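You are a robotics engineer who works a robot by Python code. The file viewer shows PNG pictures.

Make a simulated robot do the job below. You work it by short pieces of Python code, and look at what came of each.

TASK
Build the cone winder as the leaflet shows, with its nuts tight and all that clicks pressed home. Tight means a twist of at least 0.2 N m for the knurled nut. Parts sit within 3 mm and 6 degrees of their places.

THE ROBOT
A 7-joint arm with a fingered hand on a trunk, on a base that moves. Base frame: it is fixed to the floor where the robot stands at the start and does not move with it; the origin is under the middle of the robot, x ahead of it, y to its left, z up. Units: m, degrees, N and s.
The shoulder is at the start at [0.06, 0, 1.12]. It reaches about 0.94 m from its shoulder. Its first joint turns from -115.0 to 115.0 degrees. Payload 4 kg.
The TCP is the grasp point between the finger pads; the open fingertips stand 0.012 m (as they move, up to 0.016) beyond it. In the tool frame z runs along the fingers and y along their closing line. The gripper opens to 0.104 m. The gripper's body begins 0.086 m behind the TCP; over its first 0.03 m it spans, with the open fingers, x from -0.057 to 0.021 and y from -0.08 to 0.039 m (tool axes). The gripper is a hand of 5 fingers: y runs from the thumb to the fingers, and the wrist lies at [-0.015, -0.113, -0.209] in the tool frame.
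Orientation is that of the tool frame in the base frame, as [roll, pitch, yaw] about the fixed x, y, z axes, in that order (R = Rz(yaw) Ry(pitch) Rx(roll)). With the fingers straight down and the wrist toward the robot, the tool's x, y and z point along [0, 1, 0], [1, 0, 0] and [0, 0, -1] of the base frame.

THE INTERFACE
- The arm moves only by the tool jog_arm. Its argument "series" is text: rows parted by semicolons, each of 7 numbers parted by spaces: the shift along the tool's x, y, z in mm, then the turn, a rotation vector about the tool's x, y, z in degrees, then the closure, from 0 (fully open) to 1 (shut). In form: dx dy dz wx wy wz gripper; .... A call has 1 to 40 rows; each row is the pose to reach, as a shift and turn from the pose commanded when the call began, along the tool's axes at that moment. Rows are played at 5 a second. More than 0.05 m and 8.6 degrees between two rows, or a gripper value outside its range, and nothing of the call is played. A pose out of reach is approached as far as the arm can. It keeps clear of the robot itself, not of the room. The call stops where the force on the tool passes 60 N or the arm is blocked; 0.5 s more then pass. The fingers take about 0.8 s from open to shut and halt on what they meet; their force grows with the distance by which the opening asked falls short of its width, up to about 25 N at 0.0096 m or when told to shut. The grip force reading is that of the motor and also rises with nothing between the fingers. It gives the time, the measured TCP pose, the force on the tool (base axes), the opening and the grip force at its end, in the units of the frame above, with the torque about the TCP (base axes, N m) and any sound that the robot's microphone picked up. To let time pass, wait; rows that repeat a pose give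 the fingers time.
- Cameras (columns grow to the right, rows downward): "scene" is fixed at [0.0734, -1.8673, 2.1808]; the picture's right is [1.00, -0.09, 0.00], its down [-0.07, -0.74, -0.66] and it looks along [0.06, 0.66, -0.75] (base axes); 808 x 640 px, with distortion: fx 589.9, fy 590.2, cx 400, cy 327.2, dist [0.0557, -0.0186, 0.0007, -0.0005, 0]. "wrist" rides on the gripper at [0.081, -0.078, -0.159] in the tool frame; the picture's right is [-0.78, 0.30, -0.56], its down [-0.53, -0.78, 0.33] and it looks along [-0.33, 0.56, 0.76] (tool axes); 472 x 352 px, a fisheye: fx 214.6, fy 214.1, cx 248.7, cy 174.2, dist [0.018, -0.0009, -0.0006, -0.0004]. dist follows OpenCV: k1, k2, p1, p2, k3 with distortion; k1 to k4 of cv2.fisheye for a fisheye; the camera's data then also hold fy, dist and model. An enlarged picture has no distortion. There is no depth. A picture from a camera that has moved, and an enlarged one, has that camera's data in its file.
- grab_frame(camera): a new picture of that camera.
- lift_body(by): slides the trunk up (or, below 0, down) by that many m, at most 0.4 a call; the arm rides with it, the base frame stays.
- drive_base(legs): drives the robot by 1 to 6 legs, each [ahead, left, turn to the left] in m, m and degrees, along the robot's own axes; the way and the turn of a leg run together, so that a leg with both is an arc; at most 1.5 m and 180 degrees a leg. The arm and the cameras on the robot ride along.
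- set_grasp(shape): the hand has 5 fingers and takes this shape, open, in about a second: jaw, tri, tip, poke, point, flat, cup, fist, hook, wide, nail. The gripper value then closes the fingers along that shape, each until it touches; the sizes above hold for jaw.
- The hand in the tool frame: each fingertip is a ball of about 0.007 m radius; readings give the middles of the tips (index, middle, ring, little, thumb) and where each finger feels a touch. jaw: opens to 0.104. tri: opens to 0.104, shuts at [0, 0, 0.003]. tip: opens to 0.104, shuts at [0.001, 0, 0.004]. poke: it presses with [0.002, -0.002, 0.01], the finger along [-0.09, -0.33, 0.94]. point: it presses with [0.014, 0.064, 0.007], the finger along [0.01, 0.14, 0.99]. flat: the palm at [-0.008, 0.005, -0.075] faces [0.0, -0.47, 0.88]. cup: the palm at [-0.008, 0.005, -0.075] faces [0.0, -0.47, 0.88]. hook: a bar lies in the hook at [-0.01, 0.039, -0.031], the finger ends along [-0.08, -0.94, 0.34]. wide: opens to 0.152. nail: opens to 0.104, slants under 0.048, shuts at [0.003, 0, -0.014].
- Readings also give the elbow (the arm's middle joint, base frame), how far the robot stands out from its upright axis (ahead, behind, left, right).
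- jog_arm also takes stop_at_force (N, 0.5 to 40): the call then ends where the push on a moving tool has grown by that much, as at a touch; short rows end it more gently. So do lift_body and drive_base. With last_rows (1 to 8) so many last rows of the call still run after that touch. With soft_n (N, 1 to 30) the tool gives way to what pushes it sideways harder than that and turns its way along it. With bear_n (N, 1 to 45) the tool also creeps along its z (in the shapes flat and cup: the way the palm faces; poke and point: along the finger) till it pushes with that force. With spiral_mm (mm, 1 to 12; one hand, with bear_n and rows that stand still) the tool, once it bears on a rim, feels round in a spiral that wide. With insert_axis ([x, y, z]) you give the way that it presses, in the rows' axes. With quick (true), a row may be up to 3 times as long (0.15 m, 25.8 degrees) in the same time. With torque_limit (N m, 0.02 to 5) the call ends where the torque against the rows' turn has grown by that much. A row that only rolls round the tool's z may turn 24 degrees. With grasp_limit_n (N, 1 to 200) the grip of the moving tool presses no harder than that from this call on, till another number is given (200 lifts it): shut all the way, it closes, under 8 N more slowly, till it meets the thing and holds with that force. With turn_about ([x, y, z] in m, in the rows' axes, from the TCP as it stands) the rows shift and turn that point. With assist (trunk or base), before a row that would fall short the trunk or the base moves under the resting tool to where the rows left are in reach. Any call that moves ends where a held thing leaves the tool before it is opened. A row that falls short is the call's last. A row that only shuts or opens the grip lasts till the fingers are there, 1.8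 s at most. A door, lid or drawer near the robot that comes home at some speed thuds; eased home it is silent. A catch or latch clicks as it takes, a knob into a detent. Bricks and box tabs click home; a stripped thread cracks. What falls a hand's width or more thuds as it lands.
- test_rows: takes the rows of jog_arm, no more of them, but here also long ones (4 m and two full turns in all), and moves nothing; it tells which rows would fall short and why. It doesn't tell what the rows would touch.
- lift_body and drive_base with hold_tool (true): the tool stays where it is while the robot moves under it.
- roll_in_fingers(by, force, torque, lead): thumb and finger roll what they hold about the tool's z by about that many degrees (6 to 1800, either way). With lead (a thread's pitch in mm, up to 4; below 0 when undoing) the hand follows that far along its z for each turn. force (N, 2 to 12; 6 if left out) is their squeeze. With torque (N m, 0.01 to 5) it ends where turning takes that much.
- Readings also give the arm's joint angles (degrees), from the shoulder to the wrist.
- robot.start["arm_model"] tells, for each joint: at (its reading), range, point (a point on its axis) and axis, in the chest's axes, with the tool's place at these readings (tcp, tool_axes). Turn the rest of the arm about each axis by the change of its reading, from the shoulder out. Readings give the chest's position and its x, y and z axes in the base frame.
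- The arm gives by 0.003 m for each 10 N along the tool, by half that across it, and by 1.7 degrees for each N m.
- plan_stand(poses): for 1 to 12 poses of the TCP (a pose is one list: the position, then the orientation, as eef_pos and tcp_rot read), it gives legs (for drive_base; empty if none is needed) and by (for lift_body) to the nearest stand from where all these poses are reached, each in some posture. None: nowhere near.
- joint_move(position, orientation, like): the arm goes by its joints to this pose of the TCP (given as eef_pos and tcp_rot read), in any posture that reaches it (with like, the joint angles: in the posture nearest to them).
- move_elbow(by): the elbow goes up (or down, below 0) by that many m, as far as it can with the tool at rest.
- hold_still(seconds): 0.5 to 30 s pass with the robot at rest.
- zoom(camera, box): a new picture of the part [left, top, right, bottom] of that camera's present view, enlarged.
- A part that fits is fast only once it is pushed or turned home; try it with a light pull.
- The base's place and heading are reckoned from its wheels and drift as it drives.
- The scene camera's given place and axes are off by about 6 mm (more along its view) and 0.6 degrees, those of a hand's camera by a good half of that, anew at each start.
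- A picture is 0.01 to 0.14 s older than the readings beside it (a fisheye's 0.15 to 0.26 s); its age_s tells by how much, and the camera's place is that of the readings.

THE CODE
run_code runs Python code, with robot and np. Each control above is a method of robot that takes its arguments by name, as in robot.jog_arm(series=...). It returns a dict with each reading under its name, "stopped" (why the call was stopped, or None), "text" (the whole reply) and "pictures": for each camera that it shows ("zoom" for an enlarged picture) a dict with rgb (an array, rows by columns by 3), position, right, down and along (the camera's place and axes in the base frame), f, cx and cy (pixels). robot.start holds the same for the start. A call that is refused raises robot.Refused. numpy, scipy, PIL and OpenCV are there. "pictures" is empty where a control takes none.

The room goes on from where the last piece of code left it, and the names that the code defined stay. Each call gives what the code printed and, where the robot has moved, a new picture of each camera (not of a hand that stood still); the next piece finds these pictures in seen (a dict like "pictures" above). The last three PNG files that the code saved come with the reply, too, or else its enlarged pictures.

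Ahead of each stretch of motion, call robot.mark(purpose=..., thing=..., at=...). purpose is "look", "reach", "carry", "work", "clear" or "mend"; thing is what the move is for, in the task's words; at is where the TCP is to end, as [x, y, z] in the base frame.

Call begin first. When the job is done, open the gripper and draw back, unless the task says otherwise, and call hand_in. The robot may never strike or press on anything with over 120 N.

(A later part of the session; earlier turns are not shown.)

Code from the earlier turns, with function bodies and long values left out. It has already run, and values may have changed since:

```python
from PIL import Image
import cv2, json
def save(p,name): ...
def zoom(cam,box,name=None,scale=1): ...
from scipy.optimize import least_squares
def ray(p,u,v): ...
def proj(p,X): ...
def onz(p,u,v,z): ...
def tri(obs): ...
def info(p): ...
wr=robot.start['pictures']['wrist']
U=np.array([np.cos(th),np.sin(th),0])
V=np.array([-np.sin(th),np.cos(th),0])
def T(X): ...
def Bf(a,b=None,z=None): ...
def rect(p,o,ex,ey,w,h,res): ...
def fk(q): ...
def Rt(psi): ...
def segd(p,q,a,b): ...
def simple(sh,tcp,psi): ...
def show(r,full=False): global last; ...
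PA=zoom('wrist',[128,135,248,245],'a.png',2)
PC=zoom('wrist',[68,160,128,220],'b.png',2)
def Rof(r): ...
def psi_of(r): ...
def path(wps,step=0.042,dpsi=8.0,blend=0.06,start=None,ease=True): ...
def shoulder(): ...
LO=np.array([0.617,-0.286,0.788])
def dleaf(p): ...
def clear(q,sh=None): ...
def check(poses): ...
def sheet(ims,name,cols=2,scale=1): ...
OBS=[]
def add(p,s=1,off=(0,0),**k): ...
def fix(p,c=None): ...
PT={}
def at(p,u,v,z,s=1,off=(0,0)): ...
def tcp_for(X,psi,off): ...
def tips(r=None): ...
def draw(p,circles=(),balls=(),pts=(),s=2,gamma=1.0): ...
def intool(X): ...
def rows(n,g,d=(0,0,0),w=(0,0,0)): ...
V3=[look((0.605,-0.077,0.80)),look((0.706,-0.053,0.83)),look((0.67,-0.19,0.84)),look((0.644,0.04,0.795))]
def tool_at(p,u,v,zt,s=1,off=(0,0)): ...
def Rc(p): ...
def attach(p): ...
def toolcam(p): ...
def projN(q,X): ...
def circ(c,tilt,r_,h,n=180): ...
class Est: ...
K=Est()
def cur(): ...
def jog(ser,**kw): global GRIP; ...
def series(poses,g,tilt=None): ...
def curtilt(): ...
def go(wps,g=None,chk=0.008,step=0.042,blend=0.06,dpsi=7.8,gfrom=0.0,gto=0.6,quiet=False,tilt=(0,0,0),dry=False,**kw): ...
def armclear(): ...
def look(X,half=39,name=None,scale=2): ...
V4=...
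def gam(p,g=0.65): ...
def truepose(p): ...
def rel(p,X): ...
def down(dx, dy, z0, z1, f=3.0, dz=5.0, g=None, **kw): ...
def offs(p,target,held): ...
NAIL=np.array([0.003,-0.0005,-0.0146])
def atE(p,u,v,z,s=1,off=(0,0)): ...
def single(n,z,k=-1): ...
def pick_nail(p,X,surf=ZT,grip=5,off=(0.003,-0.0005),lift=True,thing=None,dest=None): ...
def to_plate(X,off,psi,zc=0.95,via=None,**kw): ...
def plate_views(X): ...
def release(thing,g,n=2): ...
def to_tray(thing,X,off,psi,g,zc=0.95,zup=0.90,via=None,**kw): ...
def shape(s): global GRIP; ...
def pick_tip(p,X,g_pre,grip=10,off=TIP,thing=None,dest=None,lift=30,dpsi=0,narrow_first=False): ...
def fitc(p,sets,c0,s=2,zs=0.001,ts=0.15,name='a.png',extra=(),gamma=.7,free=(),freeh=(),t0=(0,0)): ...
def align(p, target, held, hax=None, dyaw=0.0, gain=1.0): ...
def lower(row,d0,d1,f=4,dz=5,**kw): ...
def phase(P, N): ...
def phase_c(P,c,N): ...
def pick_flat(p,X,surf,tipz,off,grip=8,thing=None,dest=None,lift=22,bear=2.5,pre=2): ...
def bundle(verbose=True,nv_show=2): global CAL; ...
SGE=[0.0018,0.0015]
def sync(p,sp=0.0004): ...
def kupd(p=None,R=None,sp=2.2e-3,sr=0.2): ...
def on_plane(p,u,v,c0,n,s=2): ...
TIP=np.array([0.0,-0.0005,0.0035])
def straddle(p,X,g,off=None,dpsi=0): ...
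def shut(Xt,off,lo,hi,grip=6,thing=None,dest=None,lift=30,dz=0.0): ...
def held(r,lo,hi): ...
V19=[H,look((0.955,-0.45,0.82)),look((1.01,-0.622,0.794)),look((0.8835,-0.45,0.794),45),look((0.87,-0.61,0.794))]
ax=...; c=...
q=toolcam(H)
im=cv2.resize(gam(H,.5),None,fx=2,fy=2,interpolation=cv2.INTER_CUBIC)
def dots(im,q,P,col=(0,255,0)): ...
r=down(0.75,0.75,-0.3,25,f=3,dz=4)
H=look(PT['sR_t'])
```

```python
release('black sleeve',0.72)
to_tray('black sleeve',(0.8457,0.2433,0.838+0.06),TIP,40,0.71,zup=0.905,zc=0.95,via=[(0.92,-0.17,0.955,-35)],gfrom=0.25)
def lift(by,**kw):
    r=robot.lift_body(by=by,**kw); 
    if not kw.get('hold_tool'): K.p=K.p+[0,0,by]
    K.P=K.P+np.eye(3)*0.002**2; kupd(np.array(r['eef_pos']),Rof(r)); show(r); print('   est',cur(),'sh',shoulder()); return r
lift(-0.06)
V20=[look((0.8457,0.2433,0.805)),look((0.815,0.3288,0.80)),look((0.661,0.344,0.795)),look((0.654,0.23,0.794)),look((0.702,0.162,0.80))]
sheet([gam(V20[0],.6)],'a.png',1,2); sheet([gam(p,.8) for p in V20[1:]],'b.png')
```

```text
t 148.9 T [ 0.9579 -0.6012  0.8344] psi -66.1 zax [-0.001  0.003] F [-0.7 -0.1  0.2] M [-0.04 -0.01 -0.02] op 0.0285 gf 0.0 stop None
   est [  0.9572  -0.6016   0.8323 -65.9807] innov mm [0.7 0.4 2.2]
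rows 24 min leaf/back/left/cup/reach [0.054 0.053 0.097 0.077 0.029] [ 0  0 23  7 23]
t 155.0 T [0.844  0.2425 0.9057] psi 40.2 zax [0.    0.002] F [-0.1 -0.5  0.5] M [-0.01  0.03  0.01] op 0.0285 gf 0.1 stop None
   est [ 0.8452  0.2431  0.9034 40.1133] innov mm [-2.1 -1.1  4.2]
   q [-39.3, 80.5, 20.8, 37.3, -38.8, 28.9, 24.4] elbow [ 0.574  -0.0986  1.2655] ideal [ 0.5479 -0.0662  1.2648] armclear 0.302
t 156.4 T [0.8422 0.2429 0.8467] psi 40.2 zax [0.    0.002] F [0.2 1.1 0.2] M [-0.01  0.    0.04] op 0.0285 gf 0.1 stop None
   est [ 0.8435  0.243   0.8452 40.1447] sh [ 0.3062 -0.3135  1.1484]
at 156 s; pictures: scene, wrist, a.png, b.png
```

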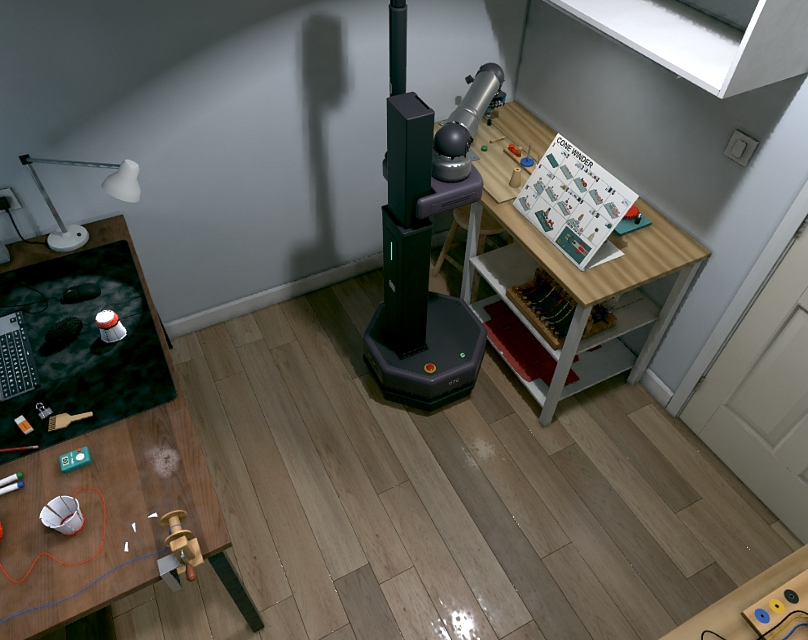

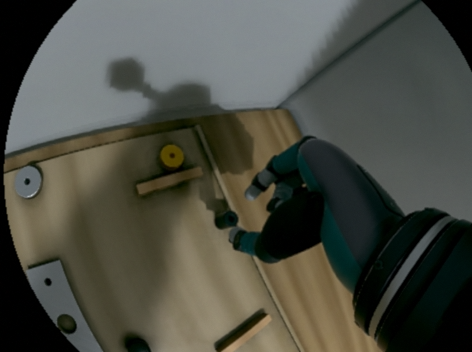

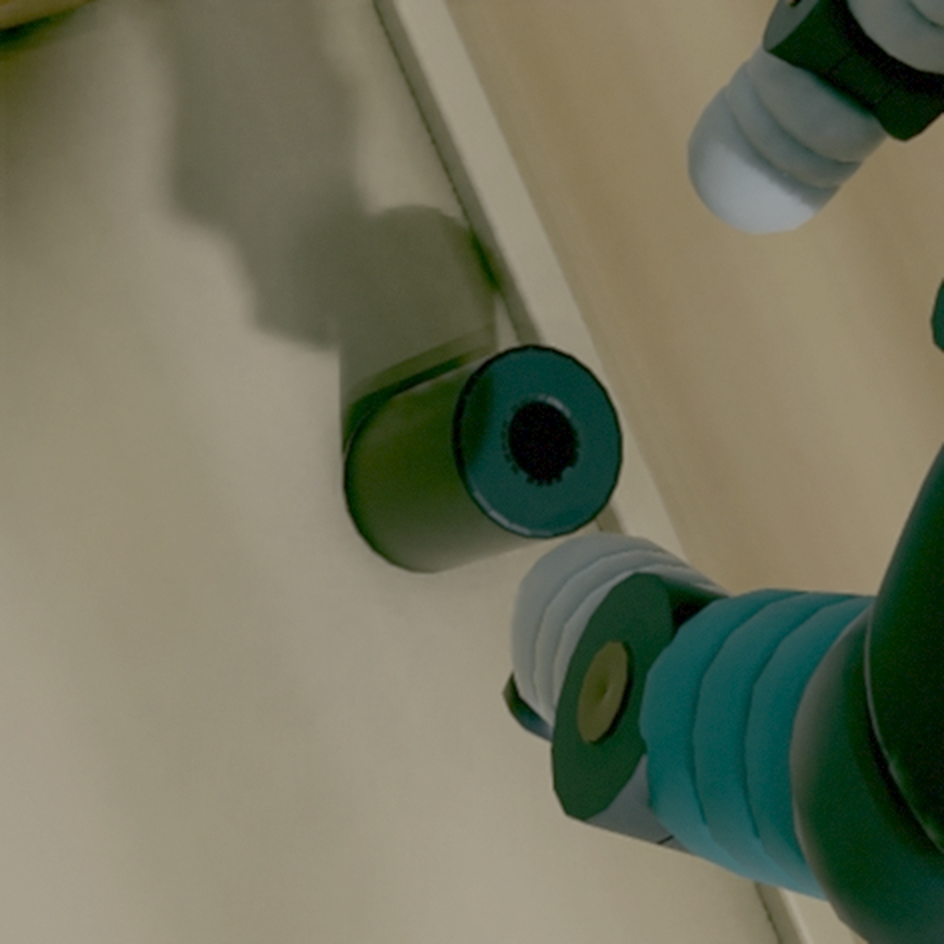

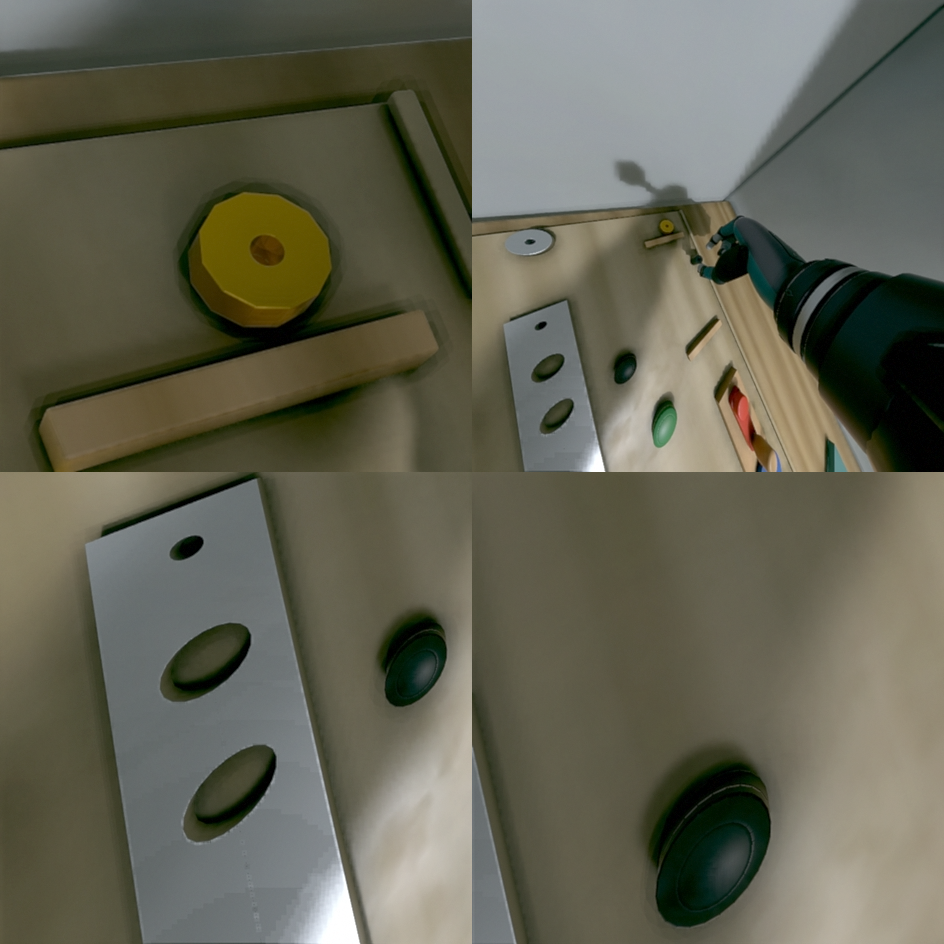

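```python
add(V20[0],2,sleeve2=(542,440)); add(V20[1],nut3=(267,250)); add(V20[3],off=(0,472),bh1=(186,547),bc3=(85,543),bc4=(257,478),bh2=(206,662),bh3=(230,793))
bundle(['sleeve2','nut3'],1); sync(V20[0])
X=PT['sleeve2'].copy(); X[2]-=0.0065
straddle(V20[0],X,0.71)
H=look(PT['sleeve2'],30); H2=[look(PT['nut3'])]; sheet([gam(H,.6),gam(H2[0],.8)],'a.png',2,1.5)
```

```text
cal mm [ 0.937  -1.8272 -0.6621] deg [-0.0032  0.0377 -0.134 ] sd [0.43 0.48 0.62] [0.06 0.07 0.08] rms mm 0.24 tool [0.94 0.48 0.45 0.69] cost 82.5
  view [0.8427 0.2437 0.8457] E mm [ 1.2  0.6 -1.2] deg [ 0.04 -0.04  0.  ] res [0.1 0.3 0.2 0.1 0.3 0.3 0.1]
  nut3 [0.8149 0.3285 0.8013] [0.9 0.7 0.7] [0.1 0.1 0.2 0.1 0.3]
  sleeve2 [0.8458 0.2431 0.8114] [0.8 0.7 0.7] [0.  0.1 0.1 0.1]
shift tool mm [-2.12  1.19] gap 36.2
t 157.5 T [0.8458 0.2421 0.8103] psi 40.2 zax [0.    0.002] F [-0.5  0.3  0.3] M [ 0.01 -0.01  0.01] op 0.0285 gf 0.0 stop None
   est [ 0.8462  0.2434  0.8085 40.1187] innov mm [-0.4 -1.4  1.9]
    (array([-0.0009,  0.0219,  0.0038]), array([-0.0001, -0.0229,  0.0032]), array([-0.0005, -0.0005,  0.0035])) None
at 158 s; pictures: scene, wrist, a.png
```

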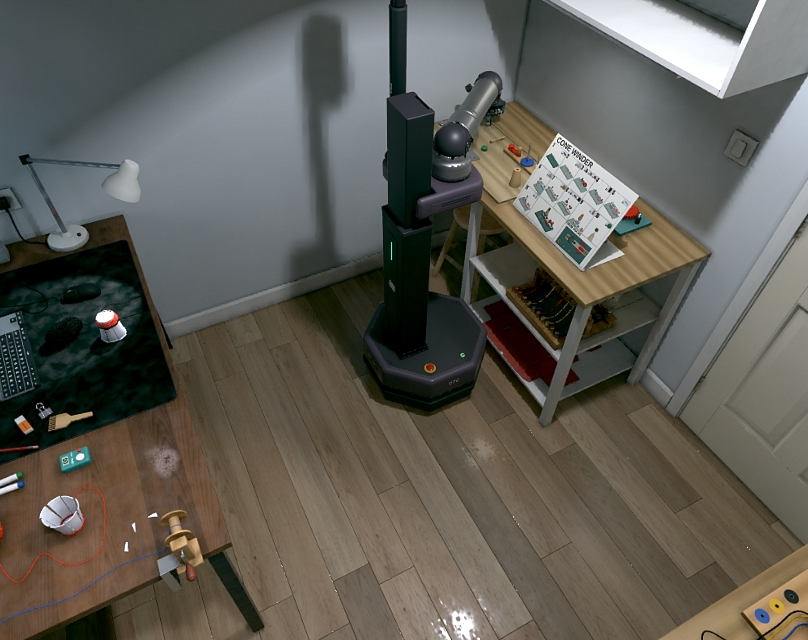

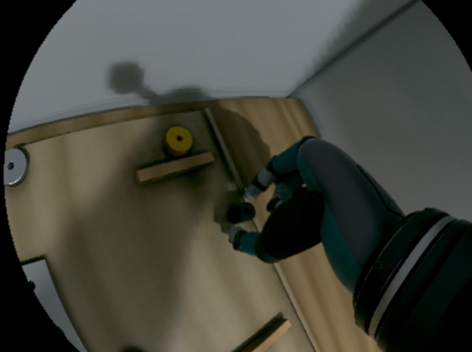

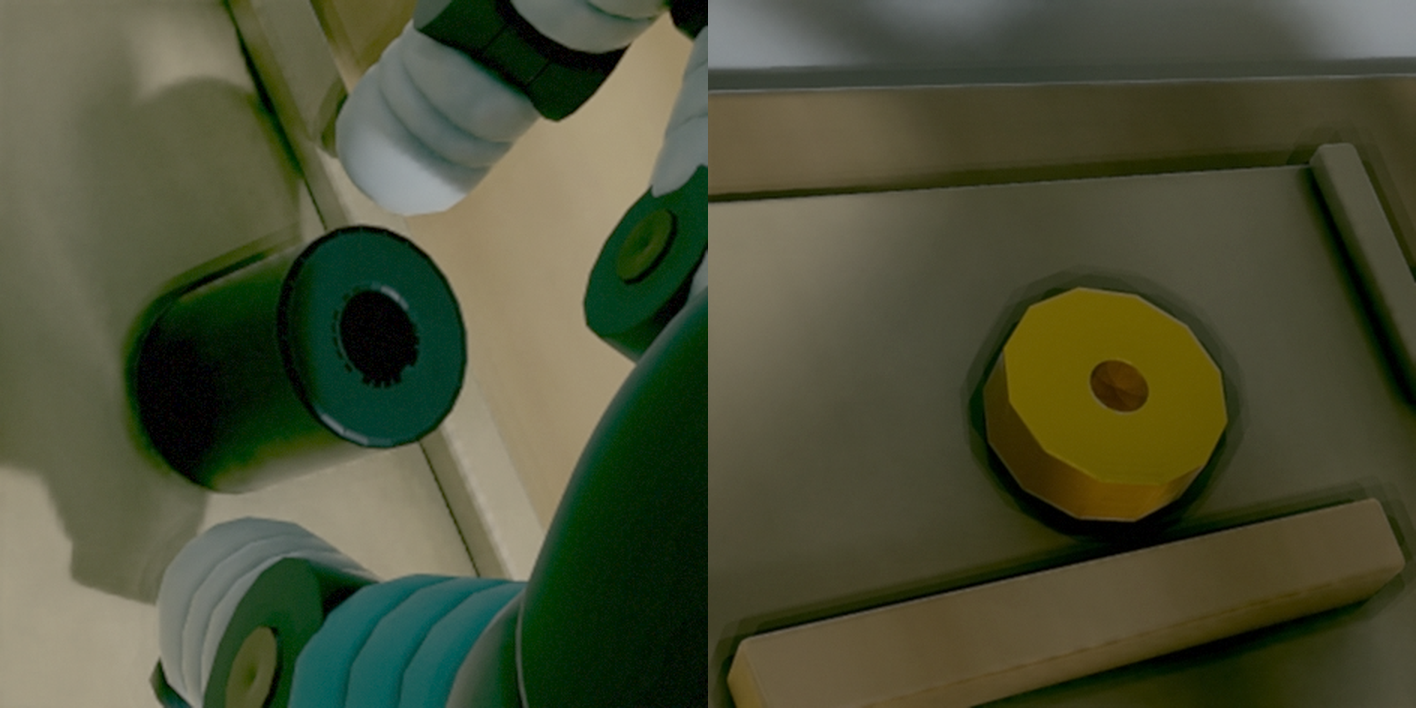

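```python
add(H,1.5,sleeve2=(377,336)); add(H2[0],1.5,off=(708,0),nut3=(1119,386)); bundle(['sleeve2'],1); sync(H)
Xt=rel(H,PT['sleeve2']); print(Xt*1000); ztop=Xt[2]
ok=shut(Xt,TIP,0.011,0.019,thing='black sleeve',dest=(0.955,-0.389,0.835),lift=0)
if ok:
    robot.mark(purpose='carry',thing='black sleeve',at=Bf(0.955,-0.389,0.835).tolist()); c0=cur()
    r=to_plate(PT['sL_t']+[0,0,0.022],(0,-0.001,0.021),-56,zc=0.95,via=[(c0[0],c0[1],0.87,c0[3]),(c0[0]+0.005,c0[1]-0.03,0.93,c0[3]-5),(0.92,-0.15,0.95,-40)]); print(tips(),r.get('touch'))
    V21=plate_views(PT['sL_t']+[0,0,0.015]); V21[3]=look((0.87,-0.40,0.794)); sheet([gam(V21[0],.55)],'a.png',1,2); sheet([gam(p) for p in V21[1:]],'b.png')
```

```text
cal mm [ 0.9492 -1.8305 -0.6587] deg [-0.007   0.038  -0.1307] sd [0.42 0.47 0.61] [0.06 0.07 0.07] rms mm 0.24 tool [0.93 0.47 0.46 0.68] cost 82.8
  view [0.8472 0.2424 0.8086] E mm [-0.3  0.1 -0.2] deg [ 0.01  0.   -0.02] res [0.1 0.1]
  sleeve2 [0.8459 0.2432 0.8114] [0.8 0.6 0.6] [0.1 0.1 0.1 0.1 0.1]
[ 1.1741 -0.328  -2.945 ]
t 159.3 T [0.8444 0.2423 0.8094] psi 40.2 zax [0.    0.002] F [0.3 0.3 0. ] M [ 0.02 -0.04  0.01] op 0.0124 gf 5.9 stop None
   est [ 0.8462  0.2434  0.8085 40.0862] innov mm [-1.9 -1.2  0.9]
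    (array([0.0009, 0.0104, 0.0032]), array([-0.0003, -0.0155,  0.0031]), array([ 0.0003, -0.0026,  0.0032])) [[0.0, 0.0053, 0.004], None, None, None, [0.0004, -0.0099, 0.0027]]
rows 21 min leaf/back/left/cup/reach [0.07  0.073 0.097 0.101 0.028] [20 20  0 16  0]
t 165.0 T [ 0.9544 -0.3888  0.8856] psi -55.7 zax [-0.    -0.009] F [ 1.  -0.6  0.5] M [-0.02  0.01  0.  ] op 0.0113 gf 5.9 stop None
   est [  0.9553  -0.3895   0.8849 -55.8592] innov mm [-1.2  1.1  1.1]
   q [-10.9, 61.4, -16.7, 69.9, -31.7, 34.6, 84.7] elbow [ 0.6075 -0.2576  1.3155] ideal [ 0.6119 -0.3097  1.3195] armclear 0.069
(array([0.0001, 0.0122, 0.0048]), array([-0.0002, -0.015 ,  0.0017]), array([-0.0001, -0.0014,  0.0032])) [[0.0001, 0.0084, 0.0044], None, None, None, [0.0011, -0.009, 0.0026]]
at 165 s; pictures: scene, wrist, a.png, b.png
```

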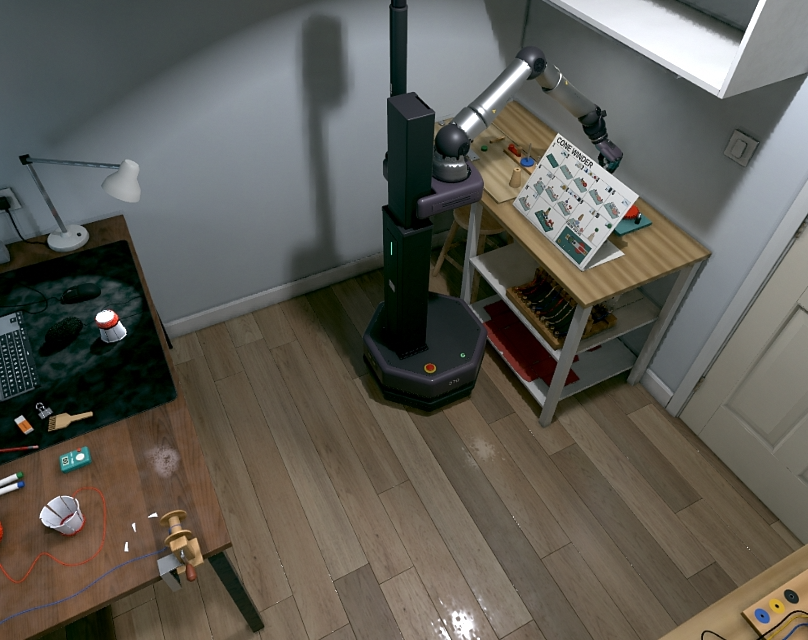

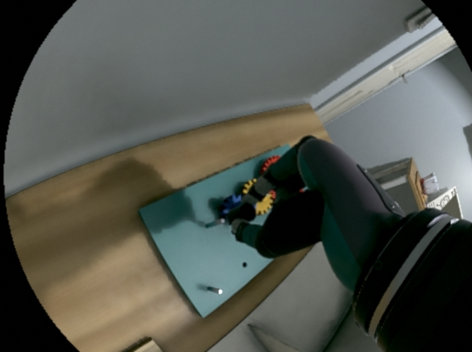

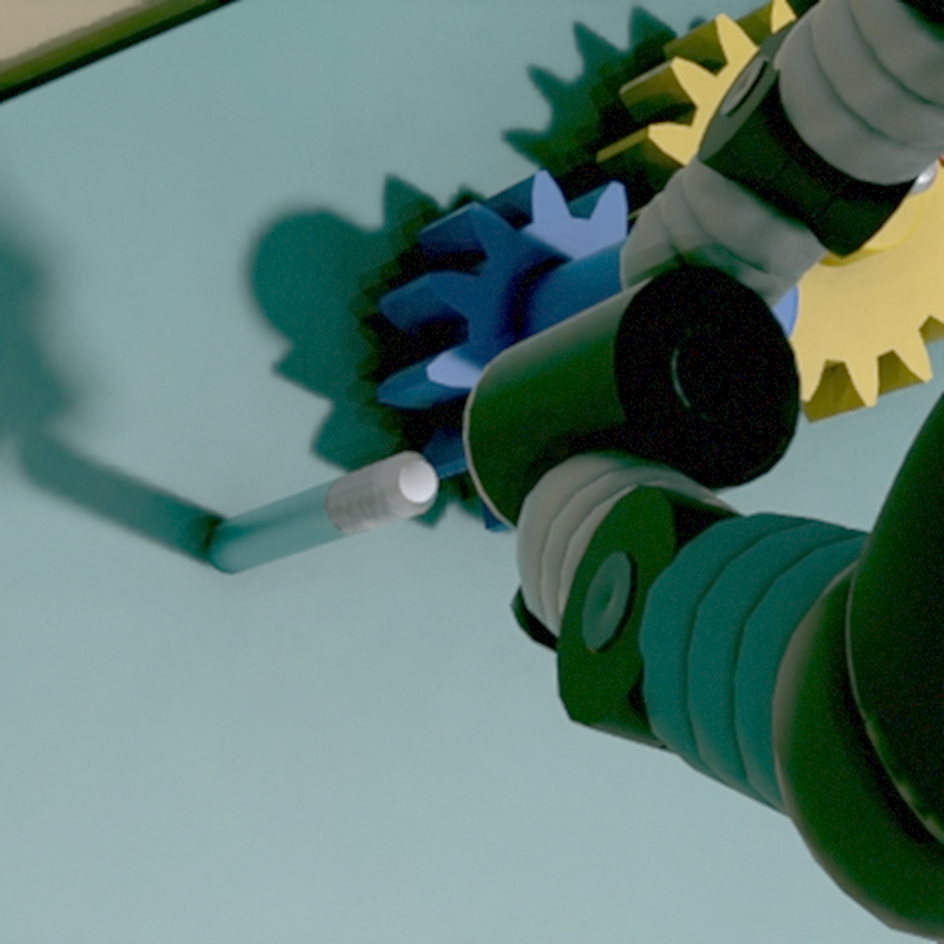

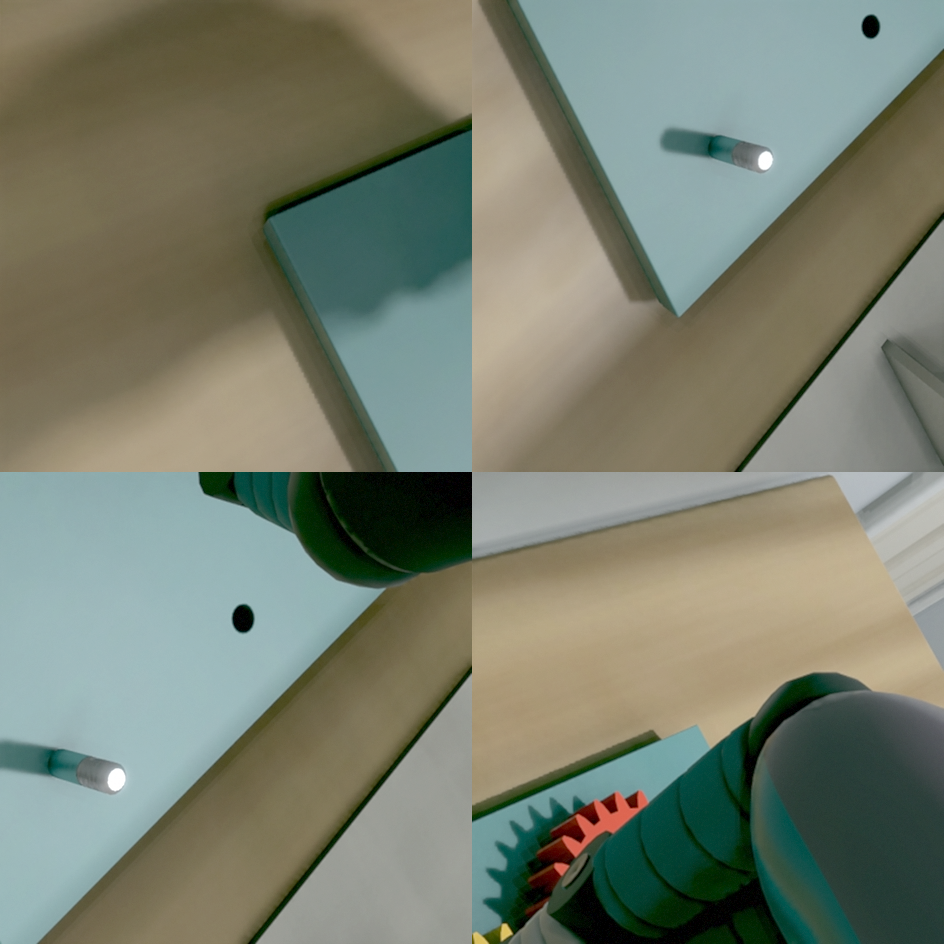

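```python
def worldcam(p):
    q=toolcam(p); t,R=truepose(p) if tuple(p['tcp']) in bundle.E else (p['tcp'],p['R']); o=dict(q); o['position']=t+R@q['position']
    for k in ('right','down','along'): o[k]=R@q[k]
    return o
def patch(p,X,half,res=0.0001):
    w=worldcam(p); im=rect(w,Bf(X)+half*U+half*V,-V,-U,2*half+res/2,2*half+res/2,res); return cv2.GaussianBlur(cv2.cvtColor(im,cv2.COLOR_RGB2GRAY).astype('f'),(0,0),1.0)
def pose_only(p,obs,verbose=True):
    # obs: (picture,name,u,v); solves this view's pose error with the map fixed
    D=[];X=[]
    for z,n,u,v in obs: o,d=ray(toolcam(z),u,v); D.append(p['R']@d); X.append(Bf(PT[n]))
    D=np.array(D);X=np.array(X); lv=p['R']@o
    def res(E,raw=False):
        d=D+np.cross(E[3:],D); w=X-(p['tcp']+E[:3]+lv+np.cross(E[3:],lv)); L=np.linalg.norm(w,axis=1)[:,None]; e=w/L-d/np.linalg.norm(d,axis=1)[:,None]
        if raw: return np.linalg.norm(e*L,axis=1)*1000
        e=e/0.0008; e=e/(1+(e**2).sum(1,keepdims=True)/4)**.3
        return np.r_[e.ravel(),E[:3]/0.003,E[3:]/SGE[1]]
    s=least_squares(res,np.zeros(6),x_scale=0.001); bundle.E[tuple(p['tcp'])]=s.x
    if verbose: print('   pose E mm',np.round(T(s.x[:3])*1000,1),'deg',np.round(np.degrees(T(s.x[3:])),2),dict(zip([o[1] for o in obs],np.round(res(s.x,True),2).tolist())))
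def reloc(ref,names=None,minsc=0.8):
    # ref: a picture of a view whose marks were clicked; finds those marks anew from the present pose
    obs=[]; z0=None
    for p,n,u,v in [o for o in OBS if tuple(o[0]['tcp'])==tuple(ref['tcp']) and o[1] in PT and (names is None or o[1] in names)]:
        Xr=atE(p,u,v,PT[n][2]); h=0.0035 if n.endswith('_t') else 0.006
        z=look(PT[n],24); z0=z0 or z; bundle.E.pop(tuple(z['tcp']),None)
        a=patch(p,Xr,h); b=patch(z,Xr,h+0.006); m=cv2.matchTemplate(b,a,cv2.TM_CCOEFF_NORMED); _,sc_,_,(i,j)=cv2.minMaxLoc(m)
        if sc_<minsc or min(i,j)==0 or max(i,j)==m.shape[0]-1: print('   lost',n,round(sc_,2)); continue
        Xn=Bf(Xr)+(0.006-i*0.0001)*V+(0.006-j*0.0001)*U; uu,vv=projN(worldcam(z),Xn); obs.append((z,n,uu,vv))
    if len(obs)<3: raise Exception('too few marks')
    pose_only(z0,obs); sync(z0); z0['obs']=obs; return z0
add(V21[0],2,sL_t=(418,481)); add(V21[1],cBL=(272,220)); add(V21[2],off=(472,0),cFL=(680,317)); add(V21[3],off=(0,472),ten_t=(117,779),h1=(243,618)); add(V21[4],off=(472,472),cBR=(696,725))
bundle(['sL_t'],1); sync(V21[0])
c,ax=fitc(V21[0],[(0.00885,0,[(801,395),(793,352),(768,298),(786,448),(755,478),(720,488),(614,355),(621,313),(624,405),(650,277)]),(0.0088,0.024,[(464,432),(469,398),(494,358),(471,475),(492,510)])],np.array([0,-0.001,ztop]),zs=0.0005,ts=0.03,name=None)
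HB=c+ax*0.024; row=align(V21[0],PT['sL_t'],HB)
r=jog('; '.join(row(d) for d in (-13,-6,-4)))
z=reloc(V21[0],['cBL','cFL','ten_t','h1','cBR']); row=align(z,PT['sL_t'],HB)
r=lower(row,-2,25,f=2.5,dz=4); print(tips(),r.get('touch'),armclear())
H=look(PT['sL_t']); sheet([gam(H,.55)],'a.png',1,1.5)
```

```text
cal mm [ 0.9527 -1.8272 -0.6424] deg [-0.0081  0.0352 -0.1328] sd [0.42 0.47 0.61] [0.06 0.07 0.07] rms mm 0.24 tool [0.93 0.47 0.46 0.68] cost 83.9
  view [ 0.9555 -0.3877  0.8864] E mm [ 0.2 -1.4  0.3] deg [-0.02 -0.02 -0.02] res [0.1 0.1 0.1 0.1 0.1 0.1]
  sL_t [ 0.9551 -0.389   0.8385] [0.5 0.7 0.7] [0.1 0.5 0.2 0.1 0.1 0.  0.1 0.3 0.3 0.  0.  0.1]
centre mm [ 1.18 -1.22 -4.3 ] axis [-0.008 -0.049  0.999] rms px 0.86 r,h [(8.85, 0.0), (8.8, 24.0)]
gap 28.5 row at entry -1.13 1.67 28.54 0.00 0.00 0.00 1.0000
t 166.1 T [ 0.9548 -0.3917  0.8639] psi -55.7 zax [-0.    -0.009] F [ 0.1 -0.   0.3] M [ 0.01 -0.03  0.04] op 0.0112 gf 5.6 stop None
   est [  0.9556  -0.3914   0.8622 -55.7216] innov mm [-0.9 -0.3  1.7]
   pose E mm [-0.2  0.5  1. ] deg [ 0.01  0.   -0.06] {'cBL': 0.07, 'cFL': 0.07, 'ten_t': 0.04, 'h1': 0.08, 'cBR': 0.25}
gap 5.4 row at entry 0.30 0.37 5.38 0.00 0.00 0.00 1.0000
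t 168.3 T [ 0.9558 -0.3927  0.8307] psi -55.7 zax [-0.001 -0.007] F [ 0.6 -0.6 -0.3] M [ 0.02 -0.01 -0.01] op 0.0109 gf 6.0 stop None
   est [  0.9557  -0.3914   0.8331 -55.6837] innov mm [ 0.1 -1.4 -2.5]
(array([0.0011, 0.0118, 0.004 ]), array([ 0.0009, -0.0154,  0.0027]), array([ 0.001 , -0.0018,  0.0034])) [[0.0013, 0.007, 0.0042], None, None, None, [0.0012, -0.0099, 0.0031]] 0.033326539671998466
at 168 s; pictures: scene, wrist, a.png
```

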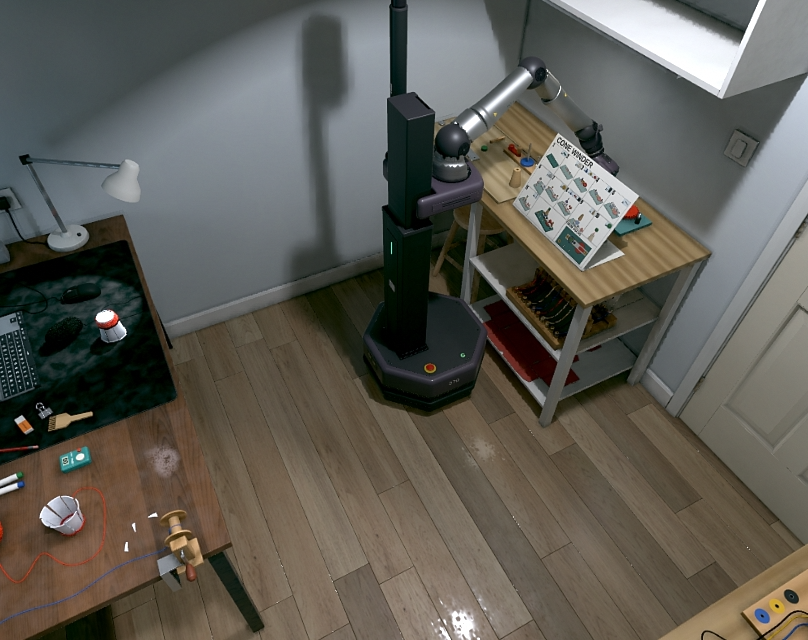

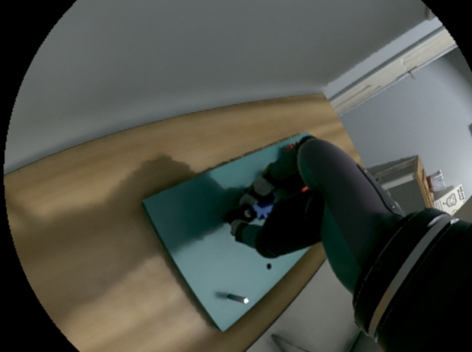

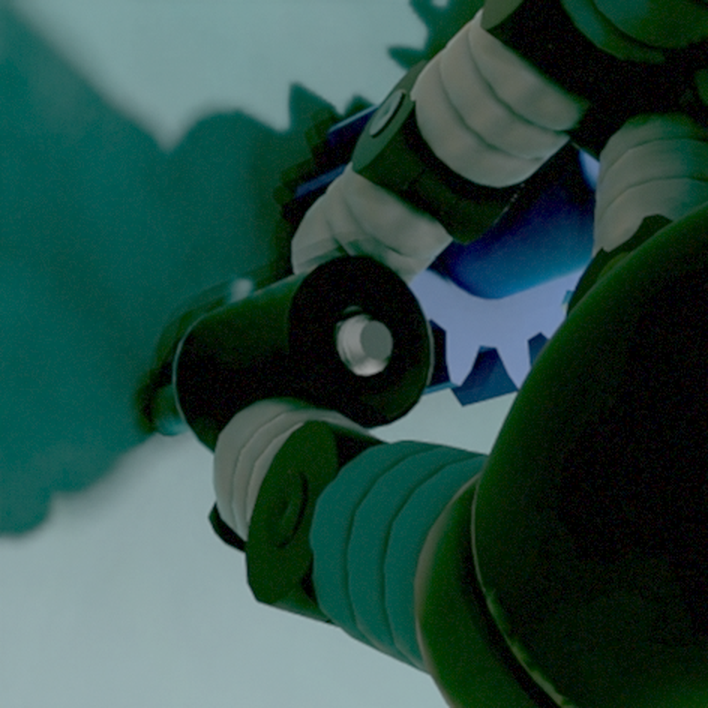

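```python
w0=dict(wr); w0['R']=Rof(robot.start); w0['tcp']=np.array(robot.start['eef_pos']); attach(w0)
X,e=tri([(fix(w0),214.2,33),(worldcam(PC),432/2,182/2)]); print('TL',T(X),e)
for z in (1.040,1.045):
    print(z,[atE(PA,u,v,z,2) for u,v in [(0,443),(400,643),(880,885)]],atE(PC,432,182,z,2))
# finger joints (caps on the +x side)
def at_x(p,u,v,x,s=2):
    o,d=ray(toolcam(p),(u+.5)/s-.5,(v+.5)/s-.5); return (o+d*(x-o[0])/d[0])*1000
print('nail: index DIP',at_x(V4[0],762,15,0.011),'thumb IP',at_x(V4[0],507,805,0.013),'middle DIP',at_x(V3[0],302,188,-0.002,1))
print('tip: index DIP',at_x(V21[0],745,88,0.009),'thumb IP',at_x(V21[0],608,602,0.011))
sh=shoulder()
for zs in (1.2,1.25,1.3,1.35):
    s=np.array([sh[0],sh[1],zs]); print(zs,[np.round(clear(np.array([0.955,-0.499,z,0]),s),3) for z in (0.827,0.84)])
```

```text
TL [ 0.7705 -0.2869  1.0436] [0.9, 0.9]
1.04 [array([ 0.7726, -0.3437,  1.04  ]), array([ 0.7737, -0.4233,  1.04  ]), array([ 0.7749, -0.5438,  1.04  ])] [ 0.7718 -0.2848  1.04  ]
1.045 [array([ 0.7712, -0.3443,  1.045 ]), array([ 0.7723, -0.4226,  1.045 ]), array([ 0.7735, -0.5411,  1.045 ])] [ 0.7705 -0.2864  1.045 ]
nail: index DIP [ 11.      25.5221 -19.6421] thumb IP [ 13.     -40.0233 -26.1273] middle DIP [ -2.       2.4383 -31.1144]
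tip: index DIP [ 9.     20.0531 -9.0505] thumb IP [ 11.     -27.5286 -20.0353]
1.2 [array([0.012, 0.06 , 0.768, 0.124, 0.105]), array([0.019, 0.06 , 0.767, 0.121, 0.109])]
1.25 [array([0.014, 0.06 , 0.771, 0.112, 0.089]), array([0.021, 0.06 , 0.77 , 0.107, 0.094])]
1.3 [array([0.014, 0.06 , 0.772, 0.107, 0.07 ]), array([0.022, 0.06 , 0.772, 0.101, 0.075])]
1.35 [array([0.014, 0.06 , 0.771, 0.11 , 0.047]), array([0.022, 0.06 , 0.772, 0.102, 0.054])]
at 168 s; pictures: none, as the robot has not moved
```

```python
LA=np.array([0.774,-0.286,1.044]); LB=np.array([0.776,-0.708,1.044]); LU=LA-LO; LW=LB-LA
release('black sleeve',0.73)
lift(0.075)
bd=PT['bh5']-PT['bh1']; bd[2]=0; bd/=np.linalg.norm(bd); BC=PT['bh1']+bd*0.107; psib=np.degrees(np.arctan2(bd[1],bd[0]))+90; print(BC,psib)
q2=tcp_for((BC[0],BC[1],0.84),psib,NAIL); robot.mark(purpose='reach',thing='bridge plate',at=Bf(q2[0],q2[1],0.78).tolist())
go([(0.92,-0.15,0.95,-40),(q2[0]+0.01,q2[1]-0.01,0.92,psib),q2],g=0.3,gfrom=0.2,gto=0.9)
shape('nail')
V22=[look(BC,48),look(PT['bh1']),look(PT['bh5']),look(PT['bh3']),look((0.596,0.2046,0.80))]
sheet([gam(V22[0],.8)],'a.png',1,1.5); sheet([gam(p,.8) for p in V22[1:]],'b.png')
```

```text
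t 169.9 T [ 0.9562 -0.3928  0.8309] psi -55.7 zax [-0.001 -0.007] F [0.  0.  0.2] M [ 0.04 -0.04  0.03] op 0.0282 gf 0.1 stop None
   est [  0.9557  -0.3915   0.8329 -55.6856] innov mm [ 0.5 -1.3 -2.1]
t 171.6 T [ 0.9549 -0.3915  0.906 ] psi -55.7 zax [-0.001 -0.007] F [0.5 0.4 0.8] M [-0.04  0.01  0.02] op 0.0282 gf 0.0 stop None
   est [  0.9553  -0.3915   0.907  -55.6867] sh [ 0.3059 -0.314   1.2259]
[0.6511 0.1455 0.7935] -1.7530765736390634
rows 19 min leaf/back/left/cup/reach [0.074 0.079 0.131 0.077 0.12 ] [ 2  0 18  2  0]
t 175.8 T [0.6524 0.1438 0.8257] psi -2.2 zax [ 0.003 -0.004] F [-0.8  0.5 -0.7] M [ 0.01 -0.01 -0.05] op 0.0739 gf 0.0 stop None
   est [ 0.6519  0.1431  0.8255 -1.9593] innov mm [0.9 1.3 0.3]
   q [-76.1, 72.9, -20.0, 79.6, -44.8, 23.7, 114.7] elbow [0.3848 0.01   1.3258] ideal [ 0.4588 -0.02    1.3396] armclear 0.422
t 176.7 T [0.6525 0.1435 0.8256] psi -2.4 zax [ 0.003 -0.002] F [0.4 0.8 0.1] M [ 0.01 -0.02 -0.01] op 0.0976 gf 0.0 stop None
[[0.0006, 0.0588, 0.0019], [-0.0081, -0.0048, -0.0467], [-0.0244, -0.0071, -0.055], [-0.037, -0.0076, -0.0621], [0.0004, -0.0601, 0.0021]]
at 179 s; pictures: scene, wrist, a.png, b.png
```

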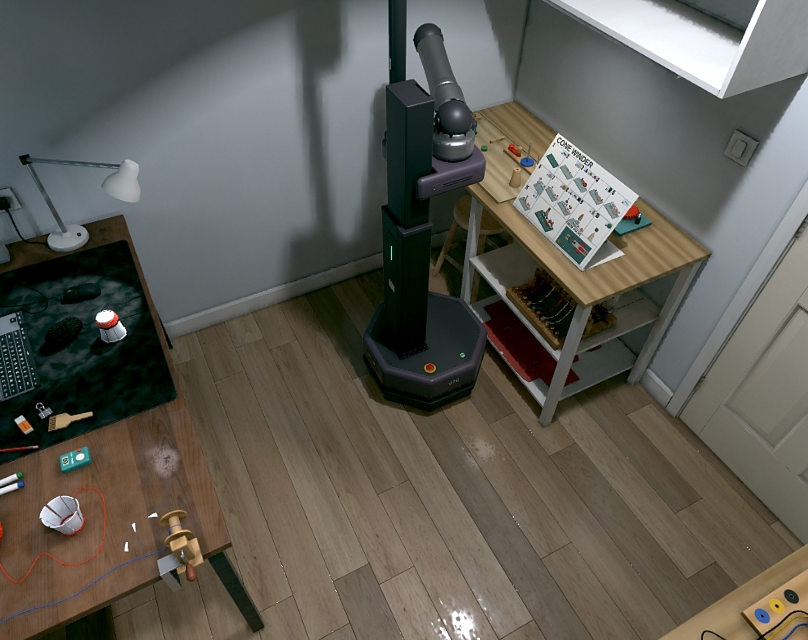

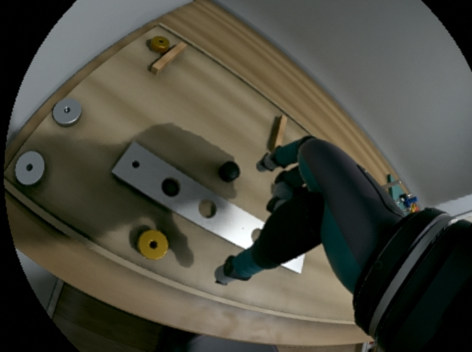

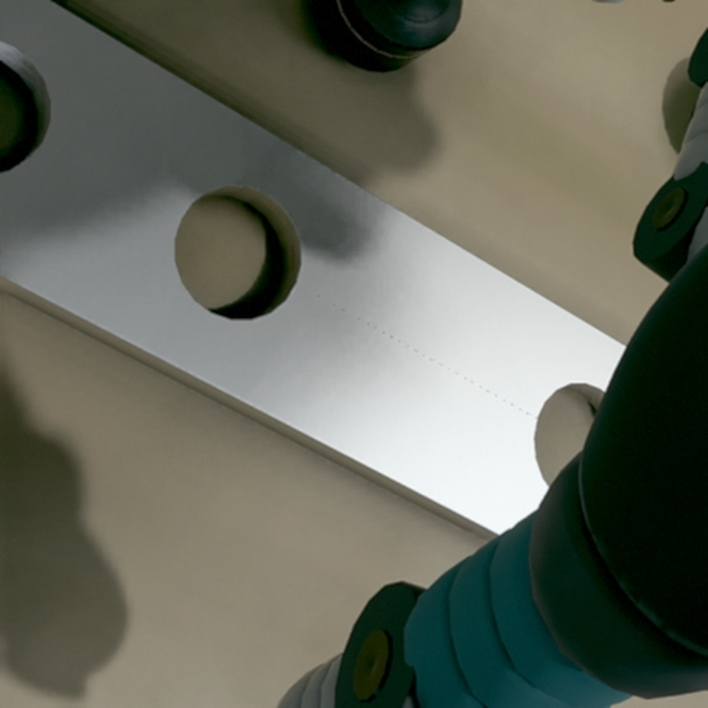

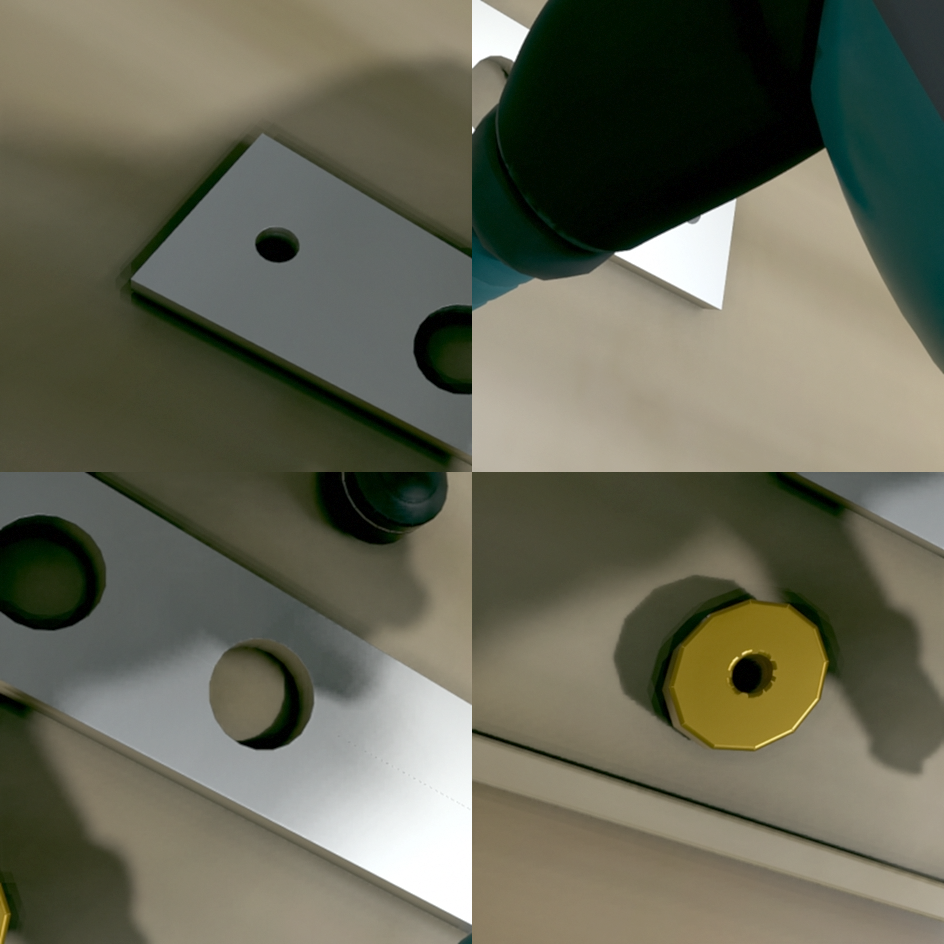

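```python
V22+=[look((0.661,0.344,0.795),34),look((0.597,0.337,0.795),34),look((0.815,0.3288,0.80))]
add(V22[1],bh1=(277,244),bc4=(263,133),bc3=(132,281)); add(V22[2],off=(472,0),bc2=(722,309)); add(V22[3],off=(0,472),bh3=(262,694),bh2=(45,572)); add(V22[4],off=(472,472),nut2=(751,673))
bundle(['bh1','bh3','bh5','nut2'],1); sync(V22[0])
bd=PT['bh5']-PT['bh1']; bd[2]=0; bd/=np.linalg.norm(bd); BC=PT['bh1']+bd*0.107; psib=np.degrees(np.arctan2(bd[1],bd[0]))+90
q=tcp_for((BC[0],BC[1],0.803+0.0146),psib,(0.0012,-0.0005,-0.0146)); c0=cur(); print(q,c0)
r=jog(series([c0+(q-c0)*f for f in (.2,.5,.85,1)],0.55)); print(tips(),r.get('touch'))
sheet([gam(p,.8) for p in V22[5:]],'b.png')
```

```text
cal mm [ 0.8932 -1.7805 -0.6594] deg [ 0.0051  0.0482 -0.1378] sd [0.41 0.46 0.61] [0.05 0.07 0.07] rms mm 0.24 tool [0.93 0.49 0.46 0.7 ] cost 90.3
  view [0.6537 0.1444 0.825 ] E mm [0.5 0.  0.3] deg [ 0. -0. -0.] res [0. 0.]
  bh1 [0.6542 0.2524 0.7936] [0.7 0.6 0.7] [0.3 0.5 0.1 0.1 0.2 0.2]
  bh3 [0.6514 0.1706 0.7936] [0.6 0.5 0.7] [0.1 0.2 0.1 0.1 0. ]
  bh5 [0.6479 0.0426 0.7935] [0.5 0.5 0.7] [0.1 0.  0.  0.1 0.2]
  nut2 [0.5957 0.2054 0.8011] [0.6 0.6 0.7] [0. 0.]
[ 0.6514  0.1443  0.803  -1.7342] [ 0.6542  0.1444  0.8254 -2.0935]
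t 184.9 T [0.6505 0.1452 0.8037] psi -1.7 zax [-0.007  0.004] F [-0.1 -0.7 -0.8] M [ 0.01 -0.04  0.02] op 0.043 gf 0.0 stop None
   est [ 0.6514  0.1443  0.803  -1.7302] innov mm [-1.   0.9  0.7]
(array([ 0.0016,  0.0291, -0.0135]), array([ 0.0006, -0.0302, -0.0142]), array([ 0.0011, -0.0006, -0.0139])) None
at 185 s; pictures: scene, wrist, b.png
```

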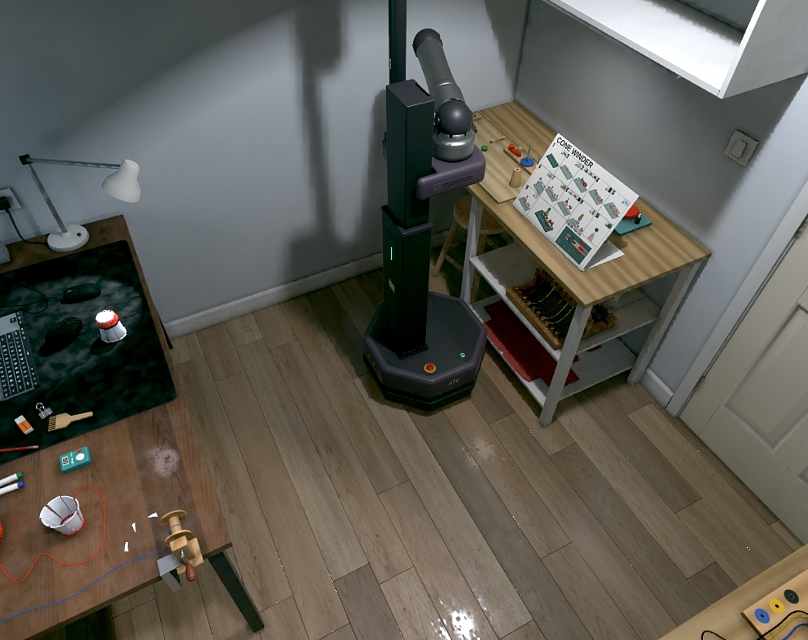

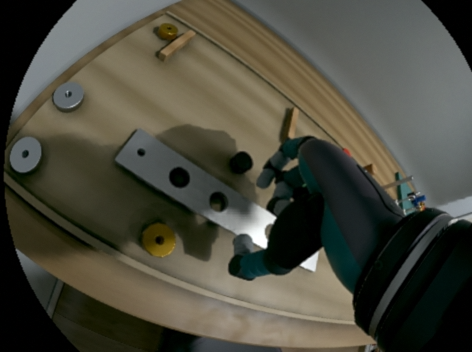

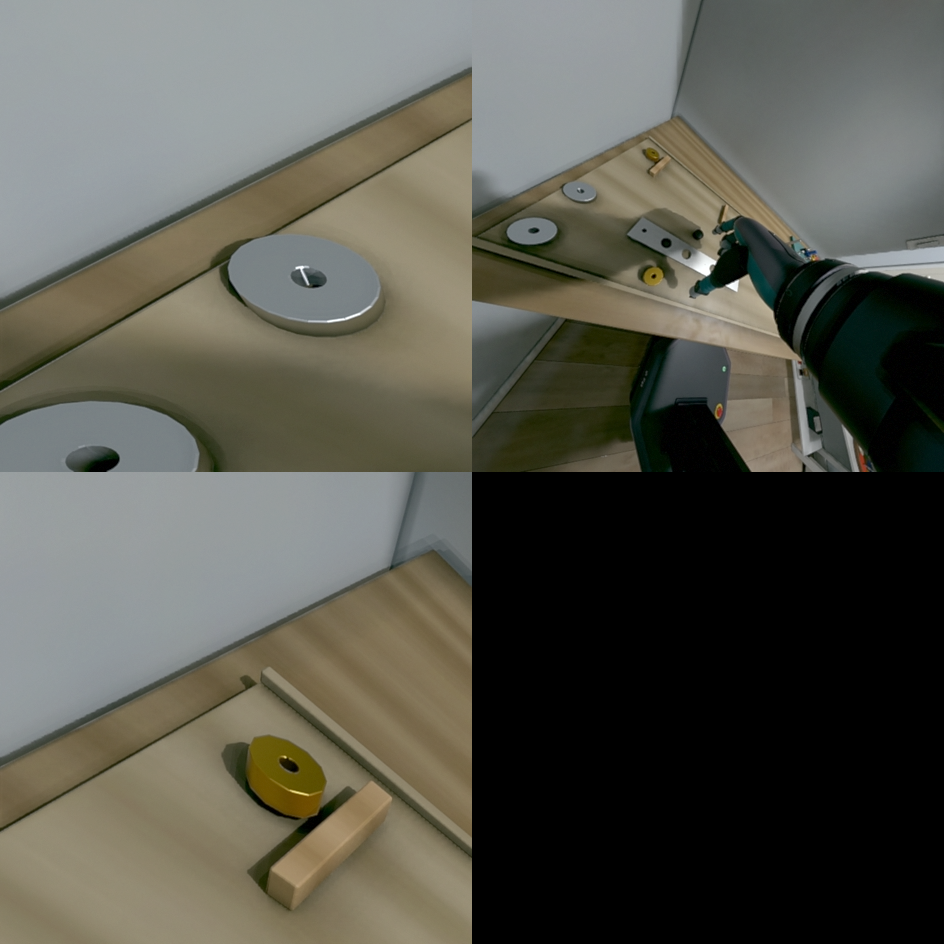

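```python
print([ (n,np.round(T(p['tcp']),4)) for p,n,u,v in OBS[-7:]])
def reloc(refobs,minsc=0.8):
    obs=[]; z0=None
    for p,n,u,v in refobs:
        Xr=atE(p,u,v,PT[n][2]); h=0.0035 if n.endswith('_t') else (0.012 if n in('bh2','bh3','bh4') else 0.006)
        z=look(PT[n],24 if h<0.01 else 32)
        if z0 is None: z0=z; bundle.E.pop(tuple(z['tcp']),None)
        a=patch(p,Xr,h); b=patch(z,Xr,h+0.006); m=cv2.matchTemplate(b,a,cv2.TM_CCOEFF_NORMED); _,sc_,_,(i,j)=cv2.minMaxLoc(m)
        if sc_<minsc or min(i,j)==0 or max(i,j)==m.shape[0]-1: print('   lost',n,round(sc_,2)); continue
        Xn=Bf(Xr)+(0.006-i*0.0001)*V+(0.006-j*0.0001)*U; uu,vv=projN(worldcam(z),Xn); obs.append((z,n,uu,vv))
    if len(obs)<3: raise Exception('too few marks')
    if len({tuple(o[0]['tcp']) for o in obs})>1: print('   camera reading changed between pictures')
    pose_only(z0,obs); sync(z0); z0['obs']=obs; return z0
def refs(views,names=None):
    ids={id(p) for p in views}; return [o for o in OBS if id(o[0]) in ids and o[1] in PT and (names is None or o[1] in names)]
z=reloc(refs(V22,['bh1','bc3','bc4','bh3','nut2','bh2']))
print(rel(z,BC)*1000, cur())
```

```text
[('bh1', array([0.6537, 0.1444, 0.825 ])), ('bc4', array([0.6537, 0.1444, 0.825 ])), ('bc3', array([0.6537, 0.1444, 0.825 ])), ('bc2', array([0.6537, 0.1444, 0.825 ])), ('bh3', array([0.6537, 0.1444, 0.825 ])), ('bh2', array([0.6537, 0.1444, 0.825 ])), ('nut2', array([0.6537, 0.1444, 0.825 ]))]
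   lost bc4 0.7
   lost bh3 0.74
   lost bh2 0.66
   lost nut2 0.79
Traceback (most recent call last):
  File "code87", line 17, in <module>
    z=reloc(refs(V22,['bh1','bc3','bc4','bh3','nut2','bh2']))
  File "code87", line 12, in reloc
    if len(obs)<3: raise Exception('too few marks')
                   ^^^^^^^^^^^^^^^^^^^^^^^^^^^^^^^^
Exception: too few marks
at 185 s; pictures: 366_zoom.png, 367_zoom.png, 368_zoom.png
```

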